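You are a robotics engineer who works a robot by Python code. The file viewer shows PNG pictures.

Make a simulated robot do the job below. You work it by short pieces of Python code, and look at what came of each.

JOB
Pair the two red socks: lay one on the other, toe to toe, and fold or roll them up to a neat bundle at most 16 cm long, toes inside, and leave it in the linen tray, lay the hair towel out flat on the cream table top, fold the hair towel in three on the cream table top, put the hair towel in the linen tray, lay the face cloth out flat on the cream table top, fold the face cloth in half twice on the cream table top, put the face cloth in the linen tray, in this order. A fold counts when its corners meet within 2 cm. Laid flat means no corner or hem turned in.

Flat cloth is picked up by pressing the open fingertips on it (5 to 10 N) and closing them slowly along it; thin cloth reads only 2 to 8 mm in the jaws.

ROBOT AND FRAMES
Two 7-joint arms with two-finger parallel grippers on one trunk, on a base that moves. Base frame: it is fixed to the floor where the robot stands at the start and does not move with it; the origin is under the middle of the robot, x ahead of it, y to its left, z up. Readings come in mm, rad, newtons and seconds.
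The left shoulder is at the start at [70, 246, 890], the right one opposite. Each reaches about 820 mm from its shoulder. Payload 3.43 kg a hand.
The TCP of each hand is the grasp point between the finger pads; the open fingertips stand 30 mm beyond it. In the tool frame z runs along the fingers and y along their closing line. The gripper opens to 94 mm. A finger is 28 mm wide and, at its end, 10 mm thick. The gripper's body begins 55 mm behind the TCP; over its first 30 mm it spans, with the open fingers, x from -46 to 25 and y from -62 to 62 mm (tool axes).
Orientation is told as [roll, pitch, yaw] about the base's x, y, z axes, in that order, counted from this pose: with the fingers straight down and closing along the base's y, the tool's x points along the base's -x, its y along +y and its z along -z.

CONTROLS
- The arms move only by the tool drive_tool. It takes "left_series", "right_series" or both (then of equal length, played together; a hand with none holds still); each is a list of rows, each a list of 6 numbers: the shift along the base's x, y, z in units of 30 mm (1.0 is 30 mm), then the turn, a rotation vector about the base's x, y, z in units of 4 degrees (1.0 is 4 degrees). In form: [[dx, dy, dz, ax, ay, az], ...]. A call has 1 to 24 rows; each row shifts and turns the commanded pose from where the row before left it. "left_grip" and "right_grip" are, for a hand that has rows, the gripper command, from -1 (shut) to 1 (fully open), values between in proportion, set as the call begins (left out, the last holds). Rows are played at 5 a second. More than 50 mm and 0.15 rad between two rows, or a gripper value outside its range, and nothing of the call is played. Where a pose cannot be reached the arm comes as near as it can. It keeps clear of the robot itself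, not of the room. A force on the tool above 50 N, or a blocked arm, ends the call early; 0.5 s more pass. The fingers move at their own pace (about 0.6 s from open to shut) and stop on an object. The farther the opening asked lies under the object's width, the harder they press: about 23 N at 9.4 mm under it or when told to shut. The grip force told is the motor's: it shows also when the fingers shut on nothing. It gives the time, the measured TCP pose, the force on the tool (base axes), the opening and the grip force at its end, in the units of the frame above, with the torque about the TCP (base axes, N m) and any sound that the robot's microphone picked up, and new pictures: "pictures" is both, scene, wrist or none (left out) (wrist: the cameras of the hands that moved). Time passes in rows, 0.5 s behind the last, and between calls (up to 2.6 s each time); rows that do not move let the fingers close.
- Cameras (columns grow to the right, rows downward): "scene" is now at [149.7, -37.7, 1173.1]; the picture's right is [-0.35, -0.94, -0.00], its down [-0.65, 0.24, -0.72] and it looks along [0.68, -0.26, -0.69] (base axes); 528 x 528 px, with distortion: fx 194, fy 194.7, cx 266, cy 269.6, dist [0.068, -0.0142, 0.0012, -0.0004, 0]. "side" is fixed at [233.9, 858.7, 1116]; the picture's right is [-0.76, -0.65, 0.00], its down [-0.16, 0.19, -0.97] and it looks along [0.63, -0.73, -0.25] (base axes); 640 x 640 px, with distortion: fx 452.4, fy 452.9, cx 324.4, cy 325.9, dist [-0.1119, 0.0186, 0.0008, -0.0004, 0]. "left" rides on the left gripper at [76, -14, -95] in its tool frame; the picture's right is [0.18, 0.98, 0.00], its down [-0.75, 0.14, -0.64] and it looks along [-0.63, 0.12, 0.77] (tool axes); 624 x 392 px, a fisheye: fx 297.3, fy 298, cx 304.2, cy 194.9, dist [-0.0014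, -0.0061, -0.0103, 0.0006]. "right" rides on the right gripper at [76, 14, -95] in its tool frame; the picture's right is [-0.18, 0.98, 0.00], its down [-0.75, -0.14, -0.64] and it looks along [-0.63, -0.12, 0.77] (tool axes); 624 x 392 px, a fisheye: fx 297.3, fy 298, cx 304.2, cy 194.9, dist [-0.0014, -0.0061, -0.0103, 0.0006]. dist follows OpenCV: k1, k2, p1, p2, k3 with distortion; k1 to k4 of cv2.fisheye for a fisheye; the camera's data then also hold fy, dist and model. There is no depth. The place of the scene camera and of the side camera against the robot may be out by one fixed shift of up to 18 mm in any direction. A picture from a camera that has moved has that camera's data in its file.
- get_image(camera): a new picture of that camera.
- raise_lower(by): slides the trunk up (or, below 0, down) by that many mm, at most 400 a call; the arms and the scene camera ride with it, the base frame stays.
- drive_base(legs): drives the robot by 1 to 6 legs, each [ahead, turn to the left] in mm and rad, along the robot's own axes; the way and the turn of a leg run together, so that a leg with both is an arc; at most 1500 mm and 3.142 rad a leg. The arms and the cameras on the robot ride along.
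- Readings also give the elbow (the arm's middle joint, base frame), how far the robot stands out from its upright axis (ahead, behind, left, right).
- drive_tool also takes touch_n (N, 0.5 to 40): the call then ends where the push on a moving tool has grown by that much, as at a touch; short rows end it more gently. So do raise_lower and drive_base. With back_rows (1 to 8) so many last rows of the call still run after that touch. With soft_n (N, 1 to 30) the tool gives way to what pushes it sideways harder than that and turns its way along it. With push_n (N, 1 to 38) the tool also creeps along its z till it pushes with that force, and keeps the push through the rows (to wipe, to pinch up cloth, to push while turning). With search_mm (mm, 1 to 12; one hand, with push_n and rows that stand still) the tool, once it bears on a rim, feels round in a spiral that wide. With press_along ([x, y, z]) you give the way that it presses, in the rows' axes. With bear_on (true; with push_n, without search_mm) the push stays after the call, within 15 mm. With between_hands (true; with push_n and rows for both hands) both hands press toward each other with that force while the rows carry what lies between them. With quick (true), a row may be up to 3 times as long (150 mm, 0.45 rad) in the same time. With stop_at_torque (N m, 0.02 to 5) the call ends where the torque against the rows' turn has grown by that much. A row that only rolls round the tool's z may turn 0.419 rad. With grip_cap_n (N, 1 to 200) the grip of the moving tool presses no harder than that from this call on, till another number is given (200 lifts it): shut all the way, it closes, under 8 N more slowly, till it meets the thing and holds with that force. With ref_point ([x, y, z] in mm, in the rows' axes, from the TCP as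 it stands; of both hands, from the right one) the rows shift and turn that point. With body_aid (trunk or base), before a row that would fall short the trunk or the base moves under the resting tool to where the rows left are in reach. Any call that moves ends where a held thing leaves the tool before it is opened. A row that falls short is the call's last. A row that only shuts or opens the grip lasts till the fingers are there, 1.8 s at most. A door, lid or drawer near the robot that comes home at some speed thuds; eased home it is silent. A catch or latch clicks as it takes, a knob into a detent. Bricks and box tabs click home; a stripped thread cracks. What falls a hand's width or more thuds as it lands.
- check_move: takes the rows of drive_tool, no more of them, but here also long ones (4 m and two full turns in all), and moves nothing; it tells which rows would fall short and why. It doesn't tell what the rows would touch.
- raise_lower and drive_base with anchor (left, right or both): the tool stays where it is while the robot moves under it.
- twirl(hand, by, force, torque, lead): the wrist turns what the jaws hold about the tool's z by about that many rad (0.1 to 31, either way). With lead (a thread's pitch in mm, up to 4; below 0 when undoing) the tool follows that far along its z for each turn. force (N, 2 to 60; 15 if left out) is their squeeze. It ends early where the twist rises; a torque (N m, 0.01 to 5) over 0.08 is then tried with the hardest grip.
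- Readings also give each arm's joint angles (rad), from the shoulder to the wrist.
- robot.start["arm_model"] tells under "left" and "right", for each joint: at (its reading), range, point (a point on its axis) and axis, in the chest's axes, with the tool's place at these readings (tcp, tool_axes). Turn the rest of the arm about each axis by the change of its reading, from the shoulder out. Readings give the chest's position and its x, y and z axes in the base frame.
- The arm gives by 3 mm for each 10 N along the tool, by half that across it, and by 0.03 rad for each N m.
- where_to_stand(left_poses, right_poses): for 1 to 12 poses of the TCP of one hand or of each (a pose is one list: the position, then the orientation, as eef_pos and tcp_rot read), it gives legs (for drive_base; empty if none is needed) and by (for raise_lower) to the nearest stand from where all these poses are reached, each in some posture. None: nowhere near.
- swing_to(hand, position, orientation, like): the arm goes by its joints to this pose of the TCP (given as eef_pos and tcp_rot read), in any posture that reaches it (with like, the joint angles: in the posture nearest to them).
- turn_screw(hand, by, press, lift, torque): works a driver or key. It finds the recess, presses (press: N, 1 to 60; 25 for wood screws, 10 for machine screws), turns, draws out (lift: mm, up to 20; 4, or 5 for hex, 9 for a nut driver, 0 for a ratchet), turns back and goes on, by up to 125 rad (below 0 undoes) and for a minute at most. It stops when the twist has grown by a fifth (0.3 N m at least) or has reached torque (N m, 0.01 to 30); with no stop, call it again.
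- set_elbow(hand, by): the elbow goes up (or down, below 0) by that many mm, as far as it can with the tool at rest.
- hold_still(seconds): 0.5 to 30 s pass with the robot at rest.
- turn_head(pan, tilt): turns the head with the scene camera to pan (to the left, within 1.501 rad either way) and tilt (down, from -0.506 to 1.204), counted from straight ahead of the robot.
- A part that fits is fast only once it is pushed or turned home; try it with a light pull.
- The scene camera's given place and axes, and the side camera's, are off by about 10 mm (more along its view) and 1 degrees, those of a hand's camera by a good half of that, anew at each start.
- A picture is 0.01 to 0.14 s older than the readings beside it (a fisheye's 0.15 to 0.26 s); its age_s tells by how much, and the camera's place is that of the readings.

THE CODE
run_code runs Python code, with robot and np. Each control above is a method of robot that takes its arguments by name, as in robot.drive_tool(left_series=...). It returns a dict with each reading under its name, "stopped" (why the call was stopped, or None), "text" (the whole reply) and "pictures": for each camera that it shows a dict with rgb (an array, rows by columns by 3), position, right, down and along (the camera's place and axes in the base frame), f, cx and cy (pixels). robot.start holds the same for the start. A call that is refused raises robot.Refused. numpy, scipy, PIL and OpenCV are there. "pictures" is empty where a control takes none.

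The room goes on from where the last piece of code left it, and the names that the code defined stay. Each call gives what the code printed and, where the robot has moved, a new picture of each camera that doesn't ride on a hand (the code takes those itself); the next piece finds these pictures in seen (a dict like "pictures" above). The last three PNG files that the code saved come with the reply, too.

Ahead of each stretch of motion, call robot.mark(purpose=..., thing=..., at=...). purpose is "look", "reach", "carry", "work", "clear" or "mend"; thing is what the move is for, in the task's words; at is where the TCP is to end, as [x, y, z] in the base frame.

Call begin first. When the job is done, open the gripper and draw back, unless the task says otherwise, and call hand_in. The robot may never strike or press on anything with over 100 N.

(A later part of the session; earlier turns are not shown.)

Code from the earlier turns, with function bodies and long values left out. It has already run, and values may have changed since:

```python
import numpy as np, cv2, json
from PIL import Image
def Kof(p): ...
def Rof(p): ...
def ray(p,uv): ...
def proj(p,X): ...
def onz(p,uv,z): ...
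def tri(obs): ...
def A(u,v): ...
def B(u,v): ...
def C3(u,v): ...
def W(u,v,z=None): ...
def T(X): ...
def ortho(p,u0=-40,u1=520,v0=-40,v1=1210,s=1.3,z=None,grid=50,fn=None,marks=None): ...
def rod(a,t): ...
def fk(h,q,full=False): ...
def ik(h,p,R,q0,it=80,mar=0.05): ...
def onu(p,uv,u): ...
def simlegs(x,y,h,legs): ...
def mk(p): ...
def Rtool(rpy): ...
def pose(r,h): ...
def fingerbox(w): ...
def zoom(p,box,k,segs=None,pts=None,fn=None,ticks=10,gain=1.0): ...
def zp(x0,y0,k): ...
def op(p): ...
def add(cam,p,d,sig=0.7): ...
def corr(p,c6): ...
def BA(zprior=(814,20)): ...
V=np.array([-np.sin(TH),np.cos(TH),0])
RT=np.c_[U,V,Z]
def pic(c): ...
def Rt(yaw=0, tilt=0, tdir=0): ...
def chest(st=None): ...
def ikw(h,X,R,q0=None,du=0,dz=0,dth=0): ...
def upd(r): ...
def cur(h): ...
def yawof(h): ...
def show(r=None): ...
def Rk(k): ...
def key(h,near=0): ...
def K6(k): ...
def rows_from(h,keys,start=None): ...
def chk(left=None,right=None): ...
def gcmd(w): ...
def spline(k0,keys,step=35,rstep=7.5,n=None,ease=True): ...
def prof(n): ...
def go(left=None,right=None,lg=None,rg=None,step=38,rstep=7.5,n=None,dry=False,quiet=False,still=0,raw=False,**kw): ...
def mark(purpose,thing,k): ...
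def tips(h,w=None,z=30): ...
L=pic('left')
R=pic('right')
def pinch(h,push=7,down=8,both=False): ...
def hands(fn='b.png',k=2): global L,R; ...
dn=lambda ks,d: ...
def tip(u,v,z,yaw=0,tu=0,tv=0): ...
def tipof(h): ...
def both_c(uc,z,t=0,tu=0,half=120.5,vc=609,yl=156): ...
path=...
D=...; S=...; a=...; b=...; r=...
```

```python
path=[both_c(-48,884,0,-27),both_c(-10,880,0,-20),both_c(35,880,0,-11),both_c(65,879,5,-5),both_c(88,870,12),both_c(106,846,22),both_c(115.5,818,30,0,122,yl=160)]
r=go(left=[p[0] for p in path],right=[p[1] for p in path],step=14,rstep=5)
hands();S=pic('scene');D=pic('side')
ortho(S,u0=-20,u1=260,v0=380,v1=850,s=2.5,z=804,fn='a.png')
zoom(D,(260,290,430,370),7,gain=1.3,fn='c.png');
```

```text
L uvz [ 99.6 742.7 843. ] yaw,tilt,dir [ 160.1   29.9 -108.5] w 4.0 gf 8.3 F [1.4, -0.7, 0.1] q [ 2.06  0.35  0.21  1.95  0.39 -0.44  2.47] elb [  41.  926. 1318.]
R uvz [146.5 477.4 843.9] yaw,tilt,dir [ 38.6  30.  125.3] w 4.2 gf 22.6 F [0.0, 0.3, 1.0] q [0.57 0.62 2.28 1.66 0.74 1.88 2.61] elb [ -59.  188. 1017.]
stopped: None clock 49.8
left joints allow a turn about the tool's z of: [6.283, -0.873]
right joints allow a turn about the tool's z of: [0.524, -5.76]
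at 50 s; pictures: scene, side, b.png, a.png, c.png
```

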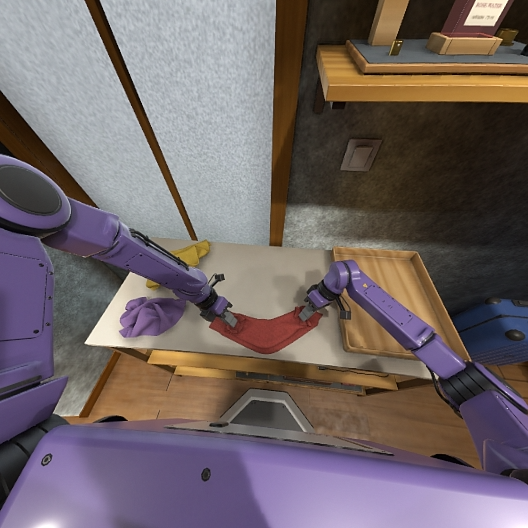

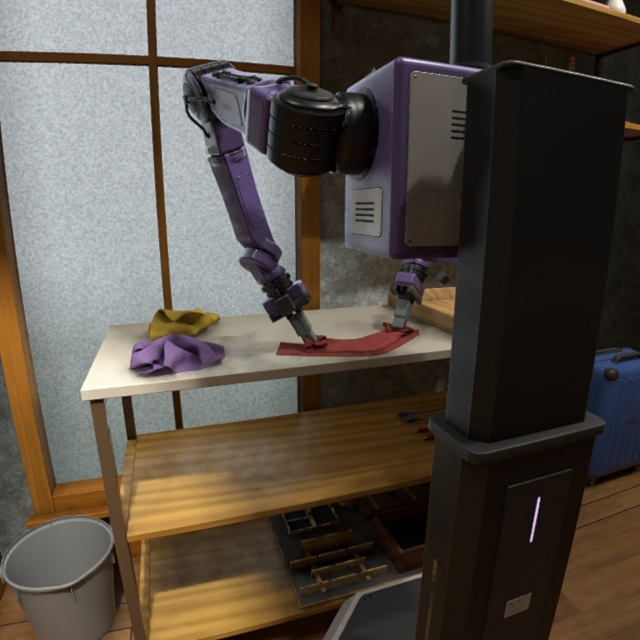

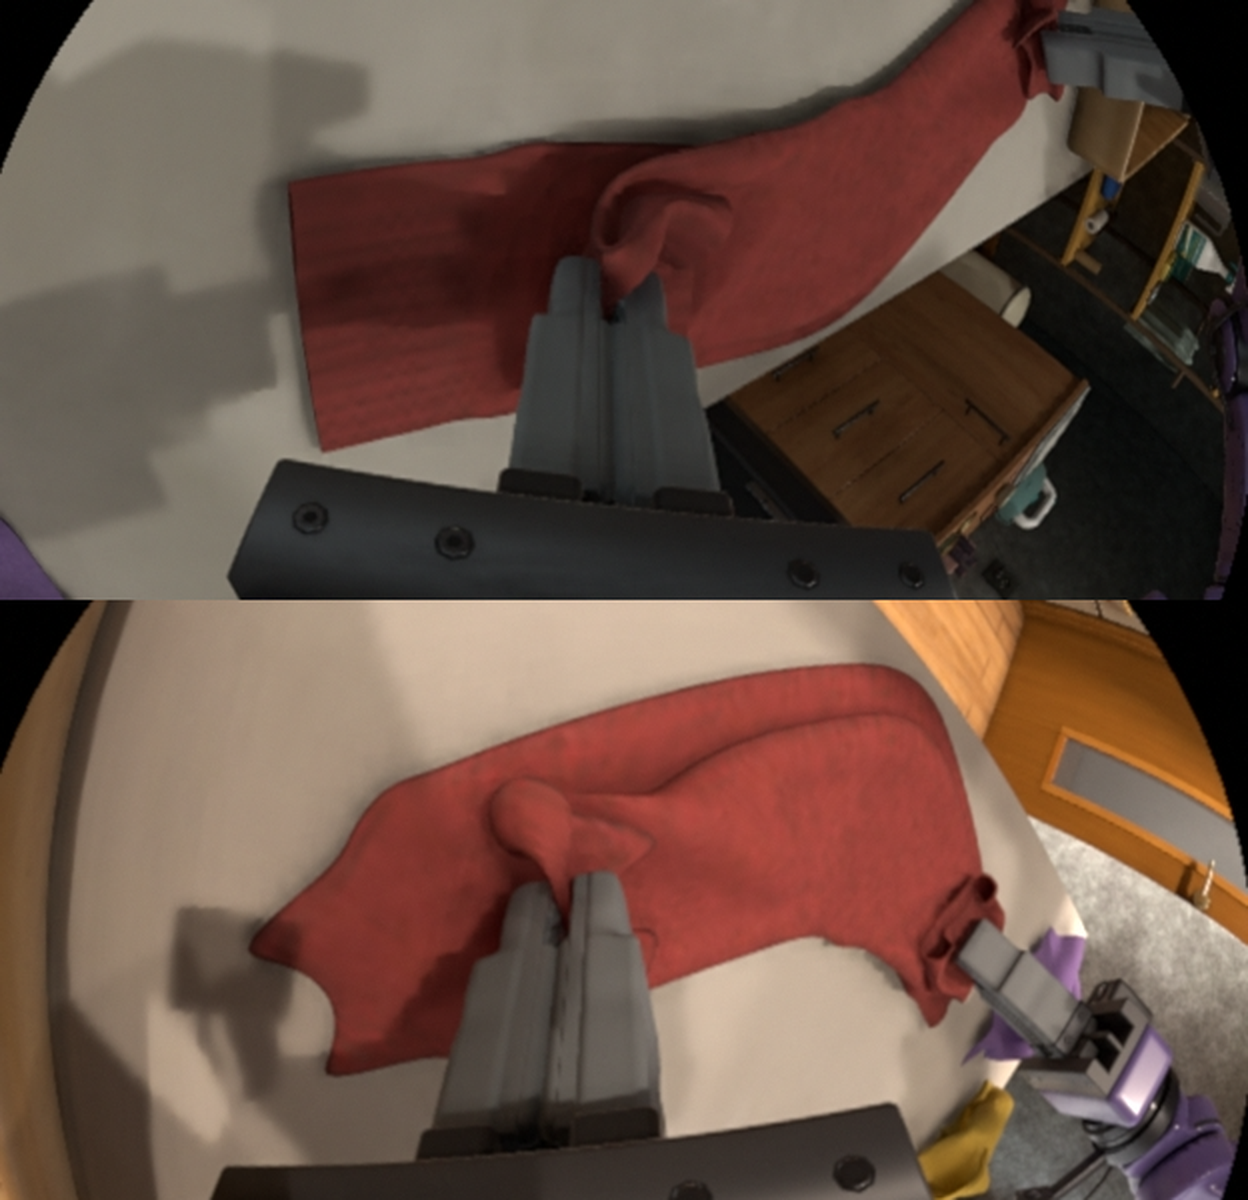

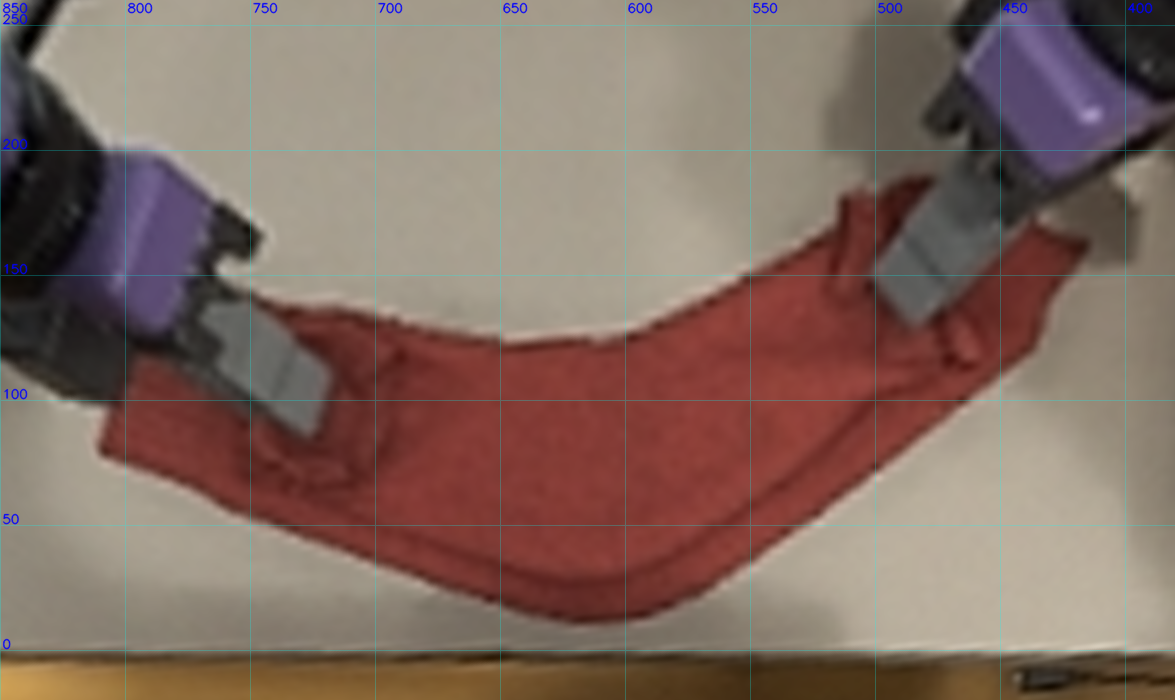

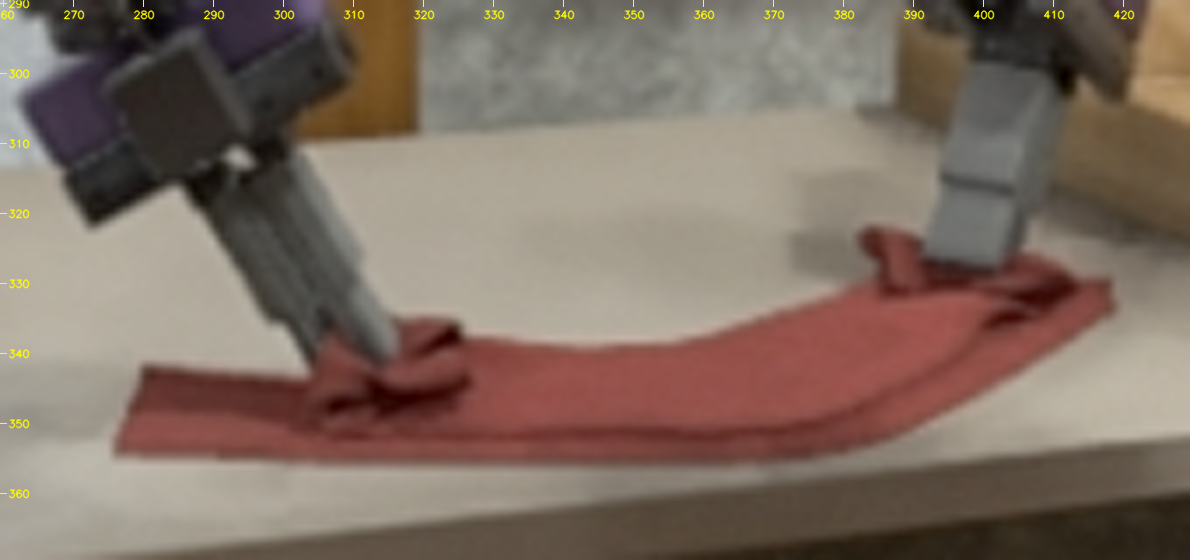

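```python
a,b=both_c(104,817,30,0,119.5,yl=160)
r=go(left=[a],right=[b],step=5,quiet=True)
def back(h,d,up=0):
    k=key(h,0 if h=='left' else 0);k[3]=yawof(h)[0];zt=RT.T@cur(h)[1][:,2];k[:3]-=d*zt;k[2]+=up;return k
a=back('left',38);b=back('right',38)
mark('clear','red sock',a)
r=go(left=[a],right=[b],lg=30,rg=30,step=8)
hands();S=pic('scene');D=pic('side')
ortho(S,u0=-20,u1=260,v0=380,v1=850,s=2.5,z=804,fn='a.png')
zoom(D,(260,290,430,370),7,gain=1.3,fn='c.png');
```

```text
L uvz [ 95.5 758.1 876.9] yaw,tilt,dir [ 159.9   29.9 -109.4] w 30.1 gf 0.0 F [-0.1, -0.3, -0.7] q [ 2.2   0.37  0.15  2.03  0.4  -0.51  2.49] elb [  22.  933. 1350.]
R uvz [142.4 463.6 876.4] yaw,tilt,dir [ 37.9  30.  125.6] w 30.2 gf 0.1 F [0.1, 0.3, 0.8] q [0.6  0.69 2.3  1.74 0.78 1.93 2.63] elb [ -62.  176. 1029.]
stopped: None clock 53.1
left joints allow a turn about the tool's z of: [6.283, -0.873]
right joints allow a turn about the tool's z of: [0.524, -5.76]
at 53 s; pictures: scene, side, b.png, a.png, c.png
```

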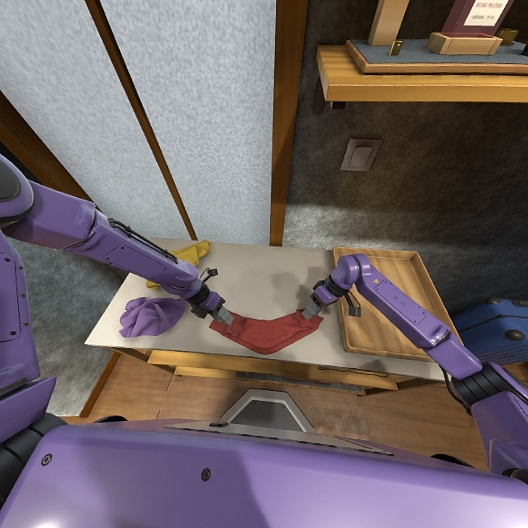

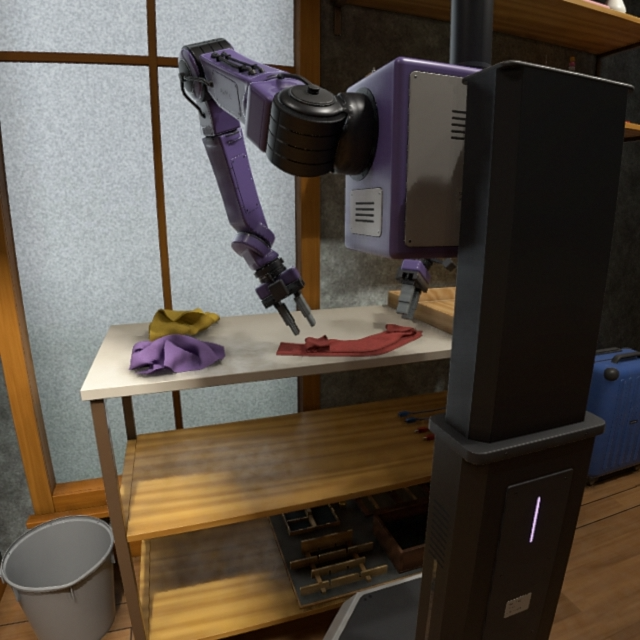

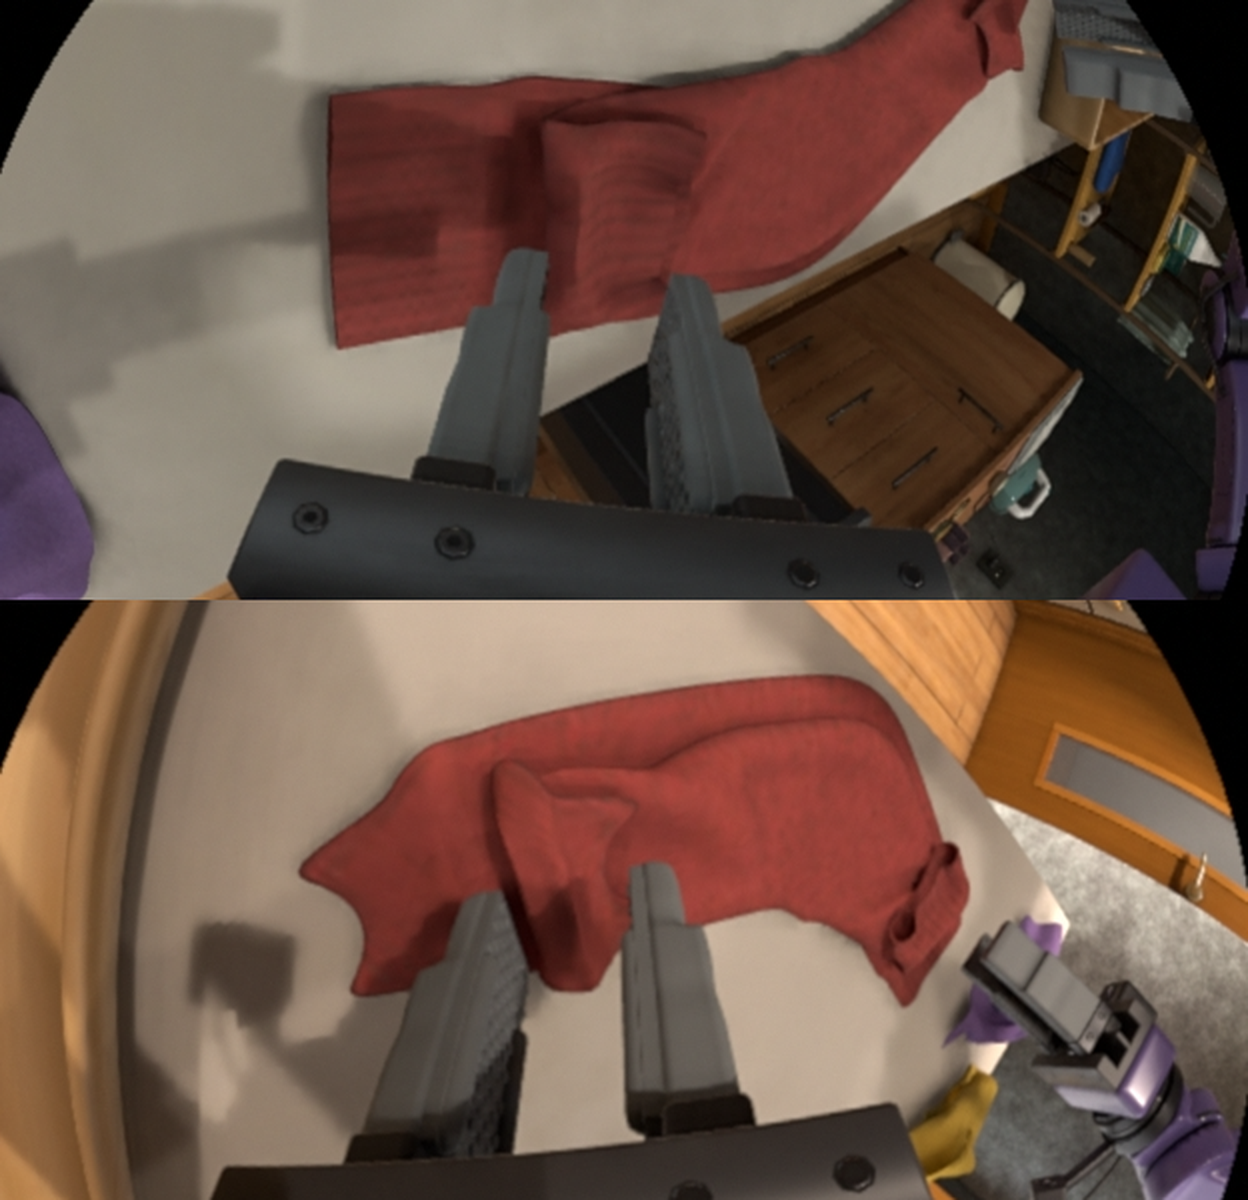

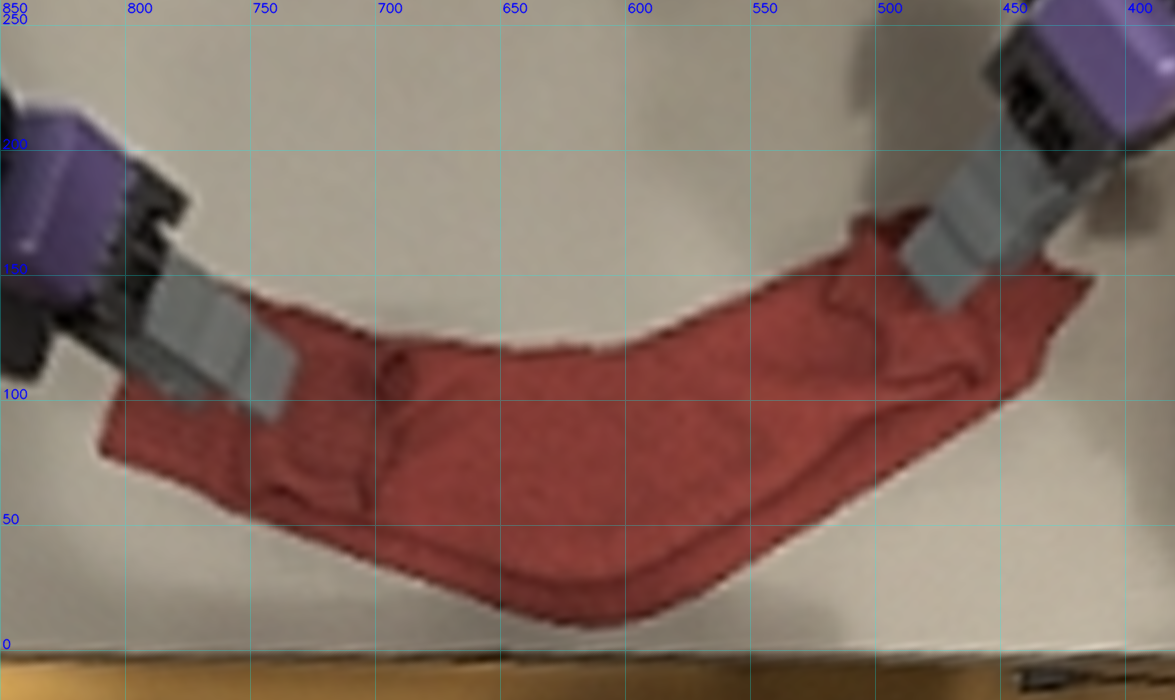

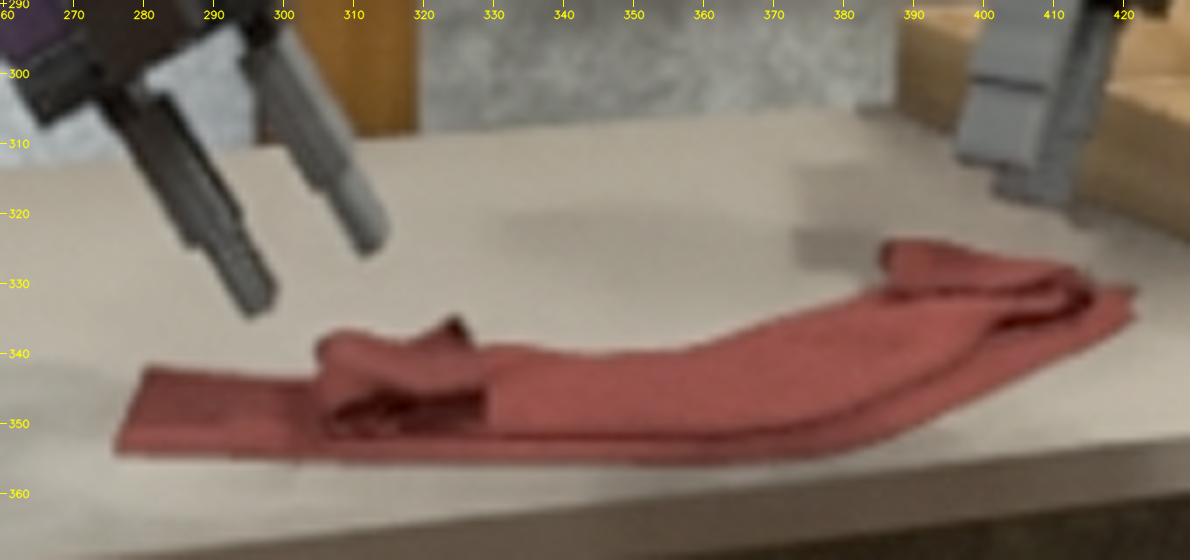

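```python
a=ortho(L,u0=20,u1=200,v0=640,v1=840,s=4,z=818,grid=20);b=ortho(R,u0=50,u1=230,v0=390,v1=590,s=4,z=812,grid=20)
Image.fromarray(np.hstack([a,b])).save('a.png')
a=zoom(L,(230,30,400,170),5,gain=1.6);b=zoom(R,(210,50,380,190),5,gain=1.6)
Image.fromarray(np.hstack([a,b])).save('b.png')
```

```text
at 53 s; pictures: a.png, b.png
```

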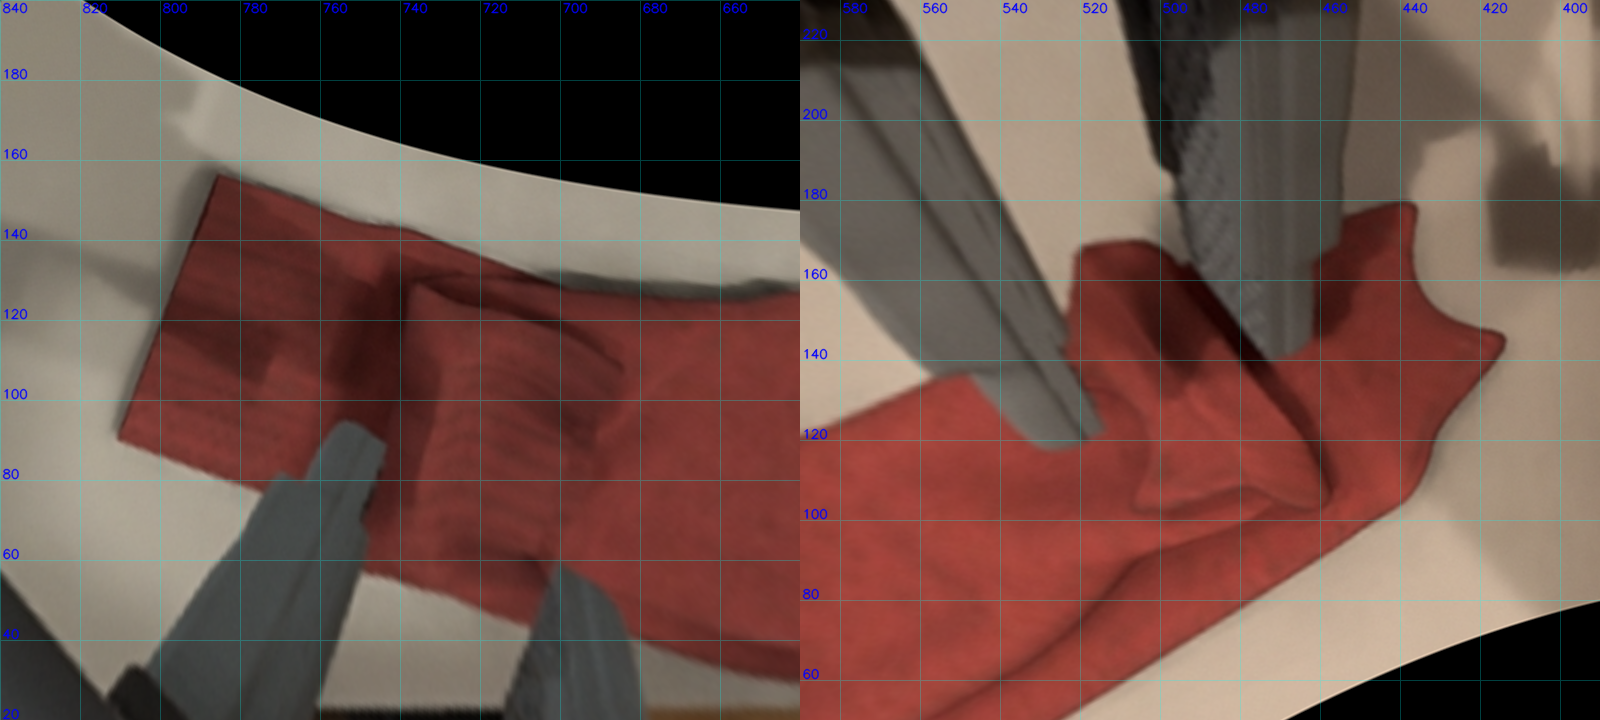

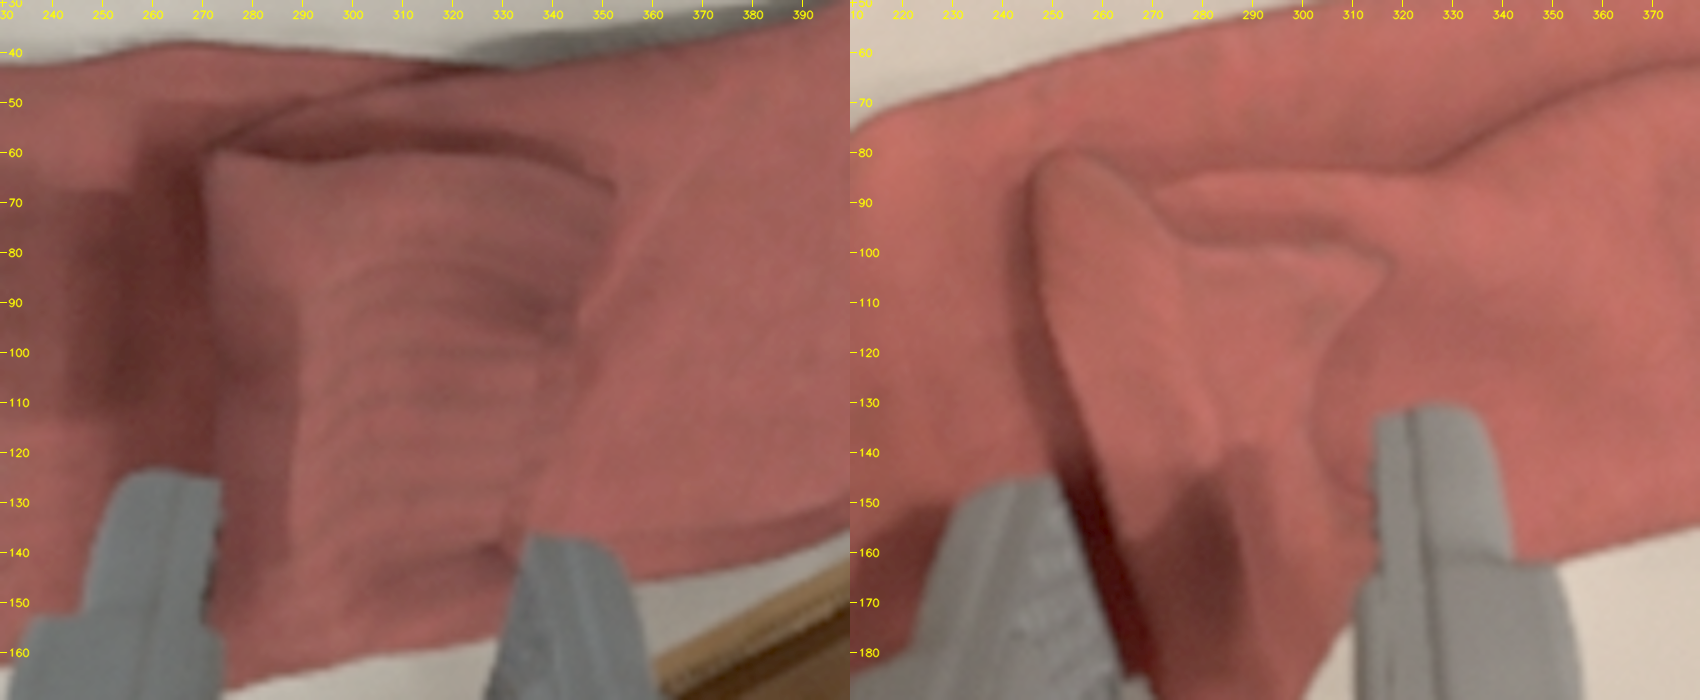

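```python
def comb(u,v,z,yaw,d,w,t=12):
    # pose with the trailing finger's pad edge over (u,v), its lowest corner at z; d = direction of the stroke
    d=np.array(d,float);d/=np.linalg.norm(d);tr=np.radians(t)
    c=np.array([u,v])+d*(w/2)*np.cos(tr);zc=z+(w/2+7)*np.sin(tr)
    return tip(c[0],c[1],zc,yaw,t*d[0],t*d[1])
dl=np.array([0.29,0.957]);dr=np.array([0.55,-0.835])
pl=np.array([82,684.]);pr=np.array([114,522.])
Ls=[comb(*pl,835,161,dl,70),comb(*pl,807.5,161,dl,70)];Rs=[comb(*pr,835,34,dr,62),comb(*pr,807.5,34,dr,62)]
Le=comb(*(pl+dl*115),807.5,161,dl,70);Re=comb(*(pr+dr*88),807.5,34,dr,62)
r=chk(left=Ls+[Le],right=Rs+[Re])
if 'every row' in r['text']:
    mark('work','red sock',Le)
    r=go(left=Ls,right=Rs,lg=70,rg=62,step=14,rstep=6)
    hands()
```

```text
left hand would fall short: row 1, 2, 3 (row 1: the arm would meet the robot's body; short by 15.0 mm and 0.227 rad; another posture of the arm reaches the last pose; with body_aid the robot looks for a place from which the rows are in reach)
at 53 s; pictures: scene, side
```

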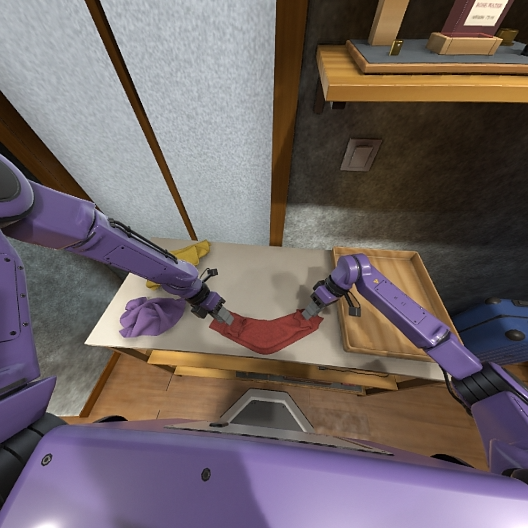

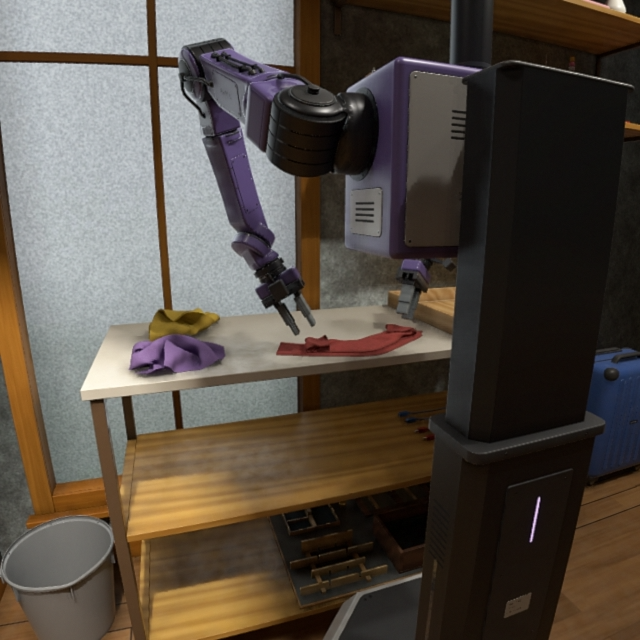

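```python
for t,yl in ((5,155),(0,158),(0,150)):
    Ls=[comb(*pl,835,yl,dl,80,t),comb(*pl,807.5,yl,dl,80,t)];Le=comb(*(pl+dl*115),807.5,yl,dl,80,t)
    r=chk(left=Ls+[Le],right=Rs+[Re])
    if 'every row' in r['text']:break
if 'every row' in r['text']:
    print(t,yl)
    mark('work','red sock',Le)
    r=go(left=Ls,right=Rs,lg=80,rg=62,step=14,rstep=6)
    hands()
```

```text
left hand would fall short: row 1, 2, 3 (row 1: the arm would meet the robot's body; short by 7.0 mm and 0.105 rad; another posture of the arm reaches the last pose; with body_aid the robot looks for a place from which the rows are in reach)
every row is in reach
0 158
L uvz [ 92.4 722.2 837.8] yaw,tilt,dir [158.2   0.2 -97.8] w 79.6 gf 0.0 F [0.7, 1.4, 0.6] q [ 2.22 -0.32  0.18  2.05  0.4  -0.16  2.81] elb [  21.  738. 1353.]
R uvz [127.8 502.1 843.3] yaw,tilt,dir [ 33.8  11.9 -55.6] w 62.1 gf 0.2 F [-0.4, -0.2, 1.4] q [ 0.64  0.48  1.99  1.89 -0.24  2.3   2.86] elb [ -40.  232. 1007.]
stopped: None clock 56.3
left joints allow a turn about the tool's z of: [6.283, 0.0]
right joints allow a turn about the tool's z of: [0.873, -6.283]
at 56 s; pictures: scene, side, b.png
```

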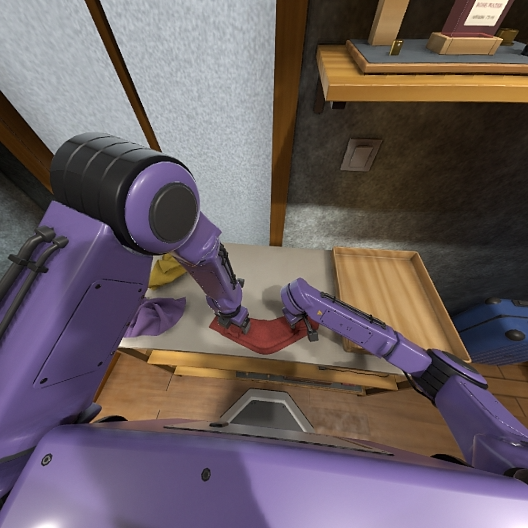

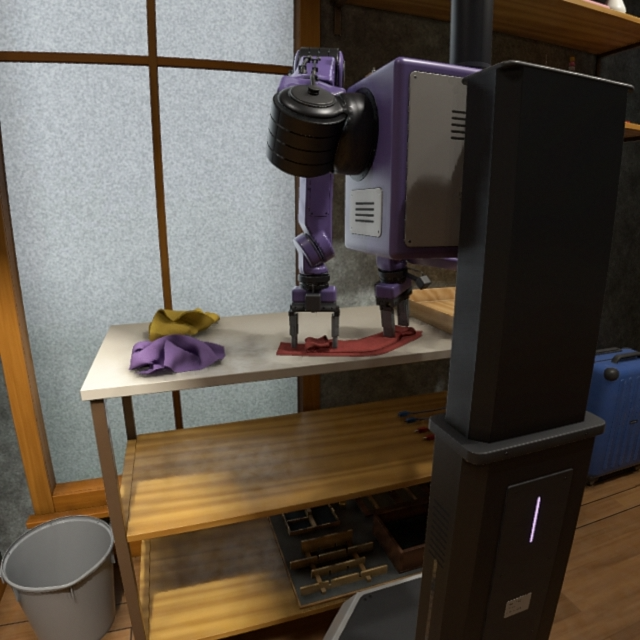

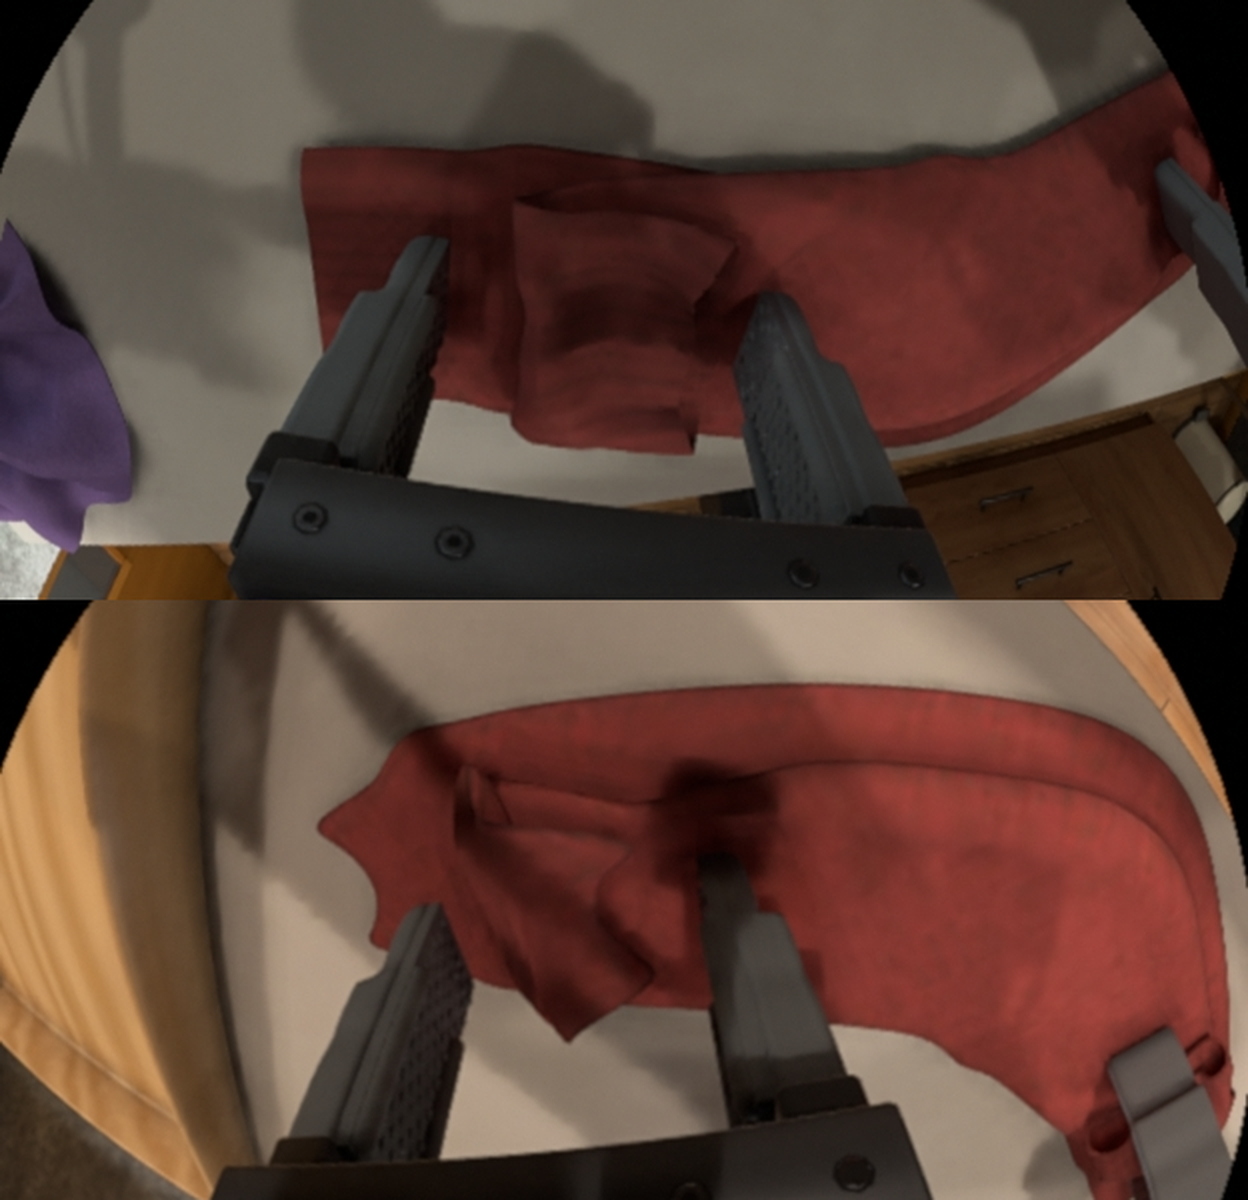

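```python
Lm=comb(*(pl+dl*55),808,158,dl,80,0);Rm=comb(*(pr+dr*50),808,34,dr,62)
r=go(left=[Lm],right=[Rm],step=8)
hands();D=pic('side');zoom(D,(260,290,430,370),7,gain=1.3,fn='c.png');
```

```text
L uvz [109.9 774.6 836.1] yaw,tilt,dir [158.1   0.2 113.1] w 80.0 gf 0.5 F [0.2, -0.7, 0.8] q [ 2.19 -0.2   0.08  2.04  0.35 -0.17  2.7 ] elb [  32.  774. 1352.]
R uvz [154.4 461.5 844.7] yaw,tilt,dir [ 33.8  11.9 -55.1] w 62.2 gf 0.1 F [0.3, -0.6, -1.0] q [ 0.63  0.56  2.07  1.88 -0.17  2.22  2.79] elb [ -51.  209. 1010.]
stopped: None clock 58.3
left joints allow a turn about the tool's z of: [6.283, -0.698]
right joints allow a turn about the tool's z of: [0.873, -6.283]
at 58 s; pictures: scene, side, b.png, c.png
```

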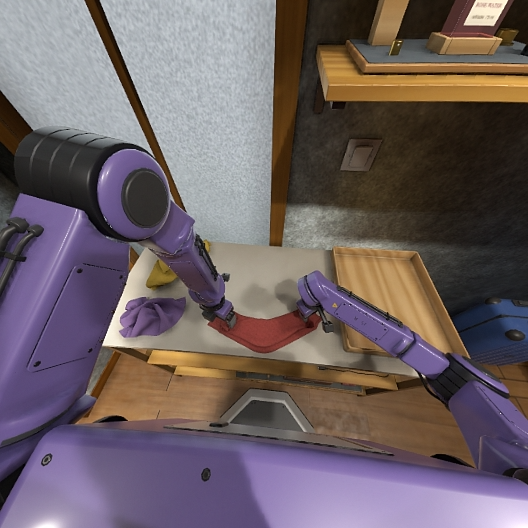

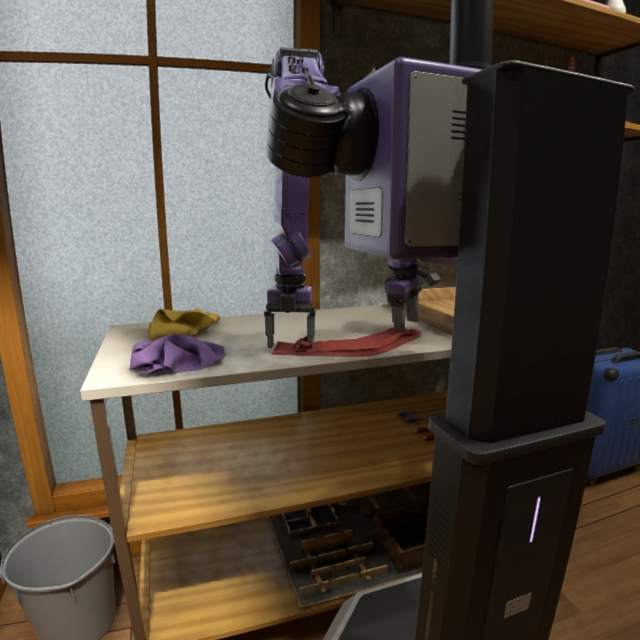

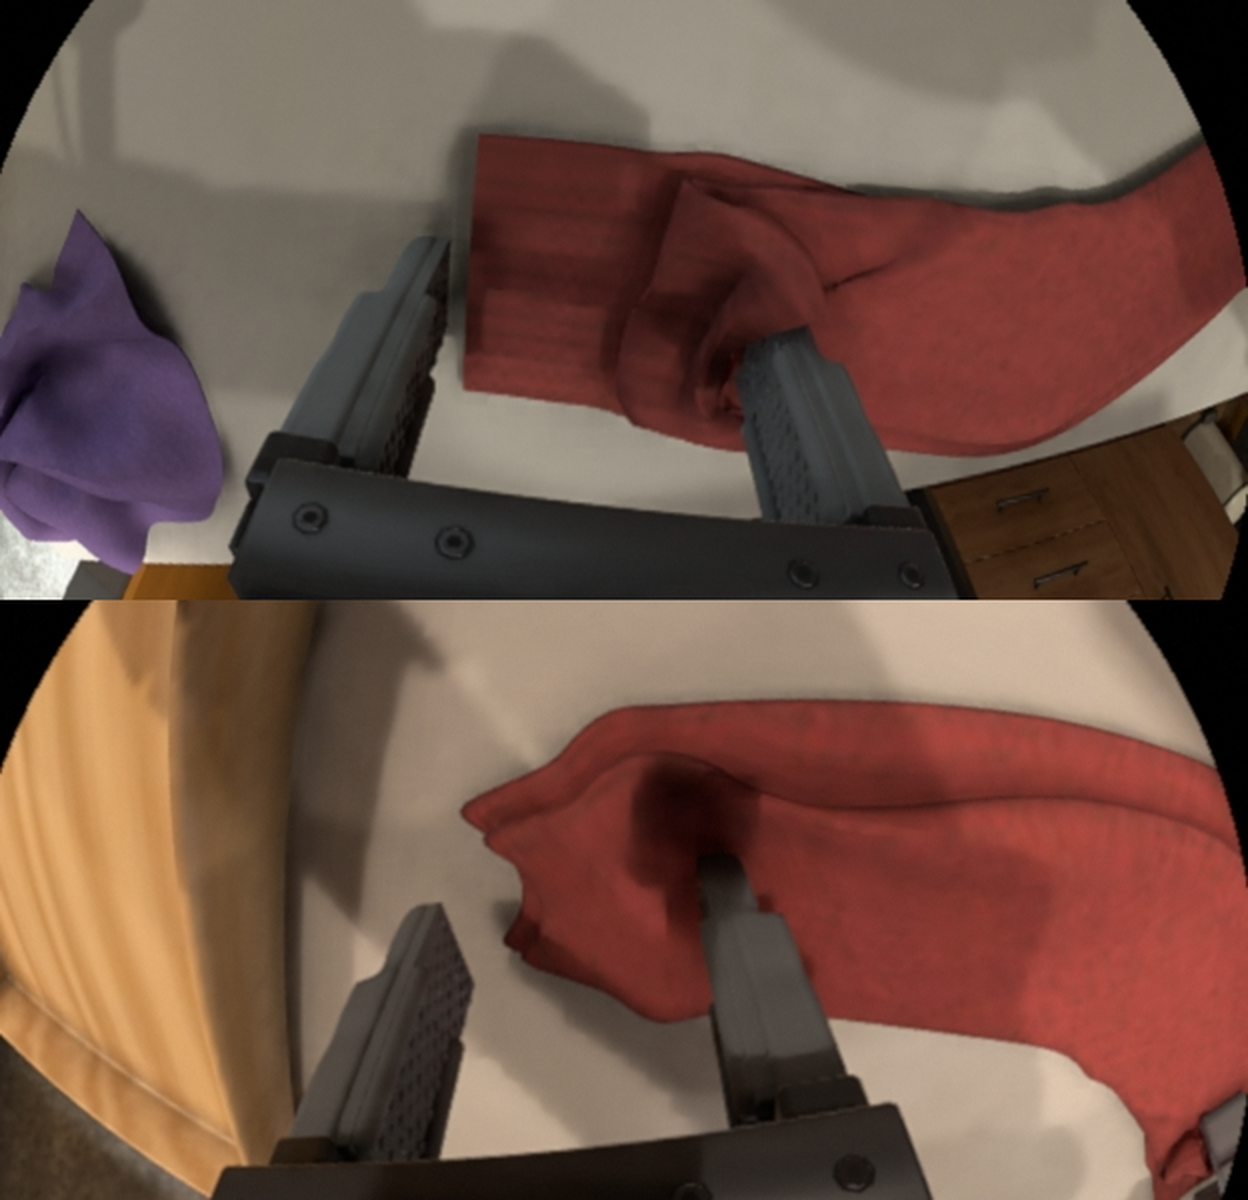

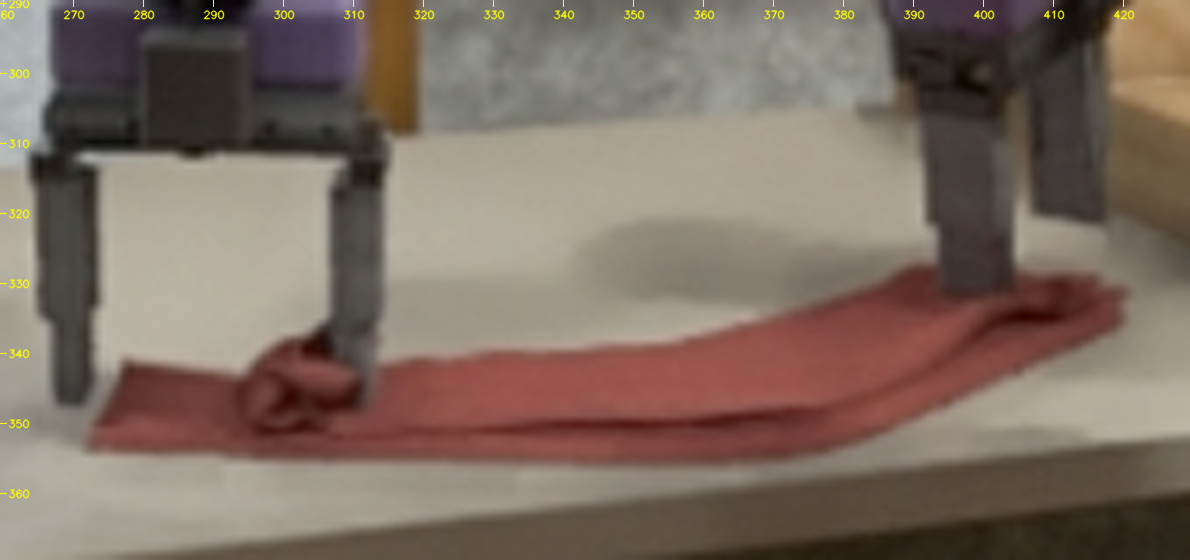

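```python
k=key('right',34);k[2]-=3
r=go(left=[comb(*(pl+dl*62),809.5,158,dl,80,0),comb(*(pl+dl*108),809.5,158,dl,80,0)],right=[k],step=8)
hands();D=pic('side');zoom(D,(240,290,430,370),7,gain=1.3,fn='c.png');
```

```text
L uvz [125.8 825.  841.2] yaw,tilt,dir [1.577e+02 1.000e-01 1.577e+02] w 79.5 gf 0.0 F [-0.7, 0.2, 0.4] q [ 2.18 -0.07 -0.01  2.01  0.3  -0.2   2.6 ] elb [  37.  814. 1352.]
R uvz [154.9 460.1 843.9] yaw,tilt,dir [ 34.   11.6 -57.1] w 62.1 gf 0.1 F [0.6, -0.5, 1.9] q [ 0.63  0.56  2.07  1.87 -0.16  2.22  2.79] elb [ -48.  210. 1011.]
stopped: None clock 60.4
left joints allow a turn about the tool's z of: [6.283, -1.047]
right joints allow a turn about the tool's z of: [0.873, -6.283]
at 60 s; pictures: scene, side, b.png, c.png
```

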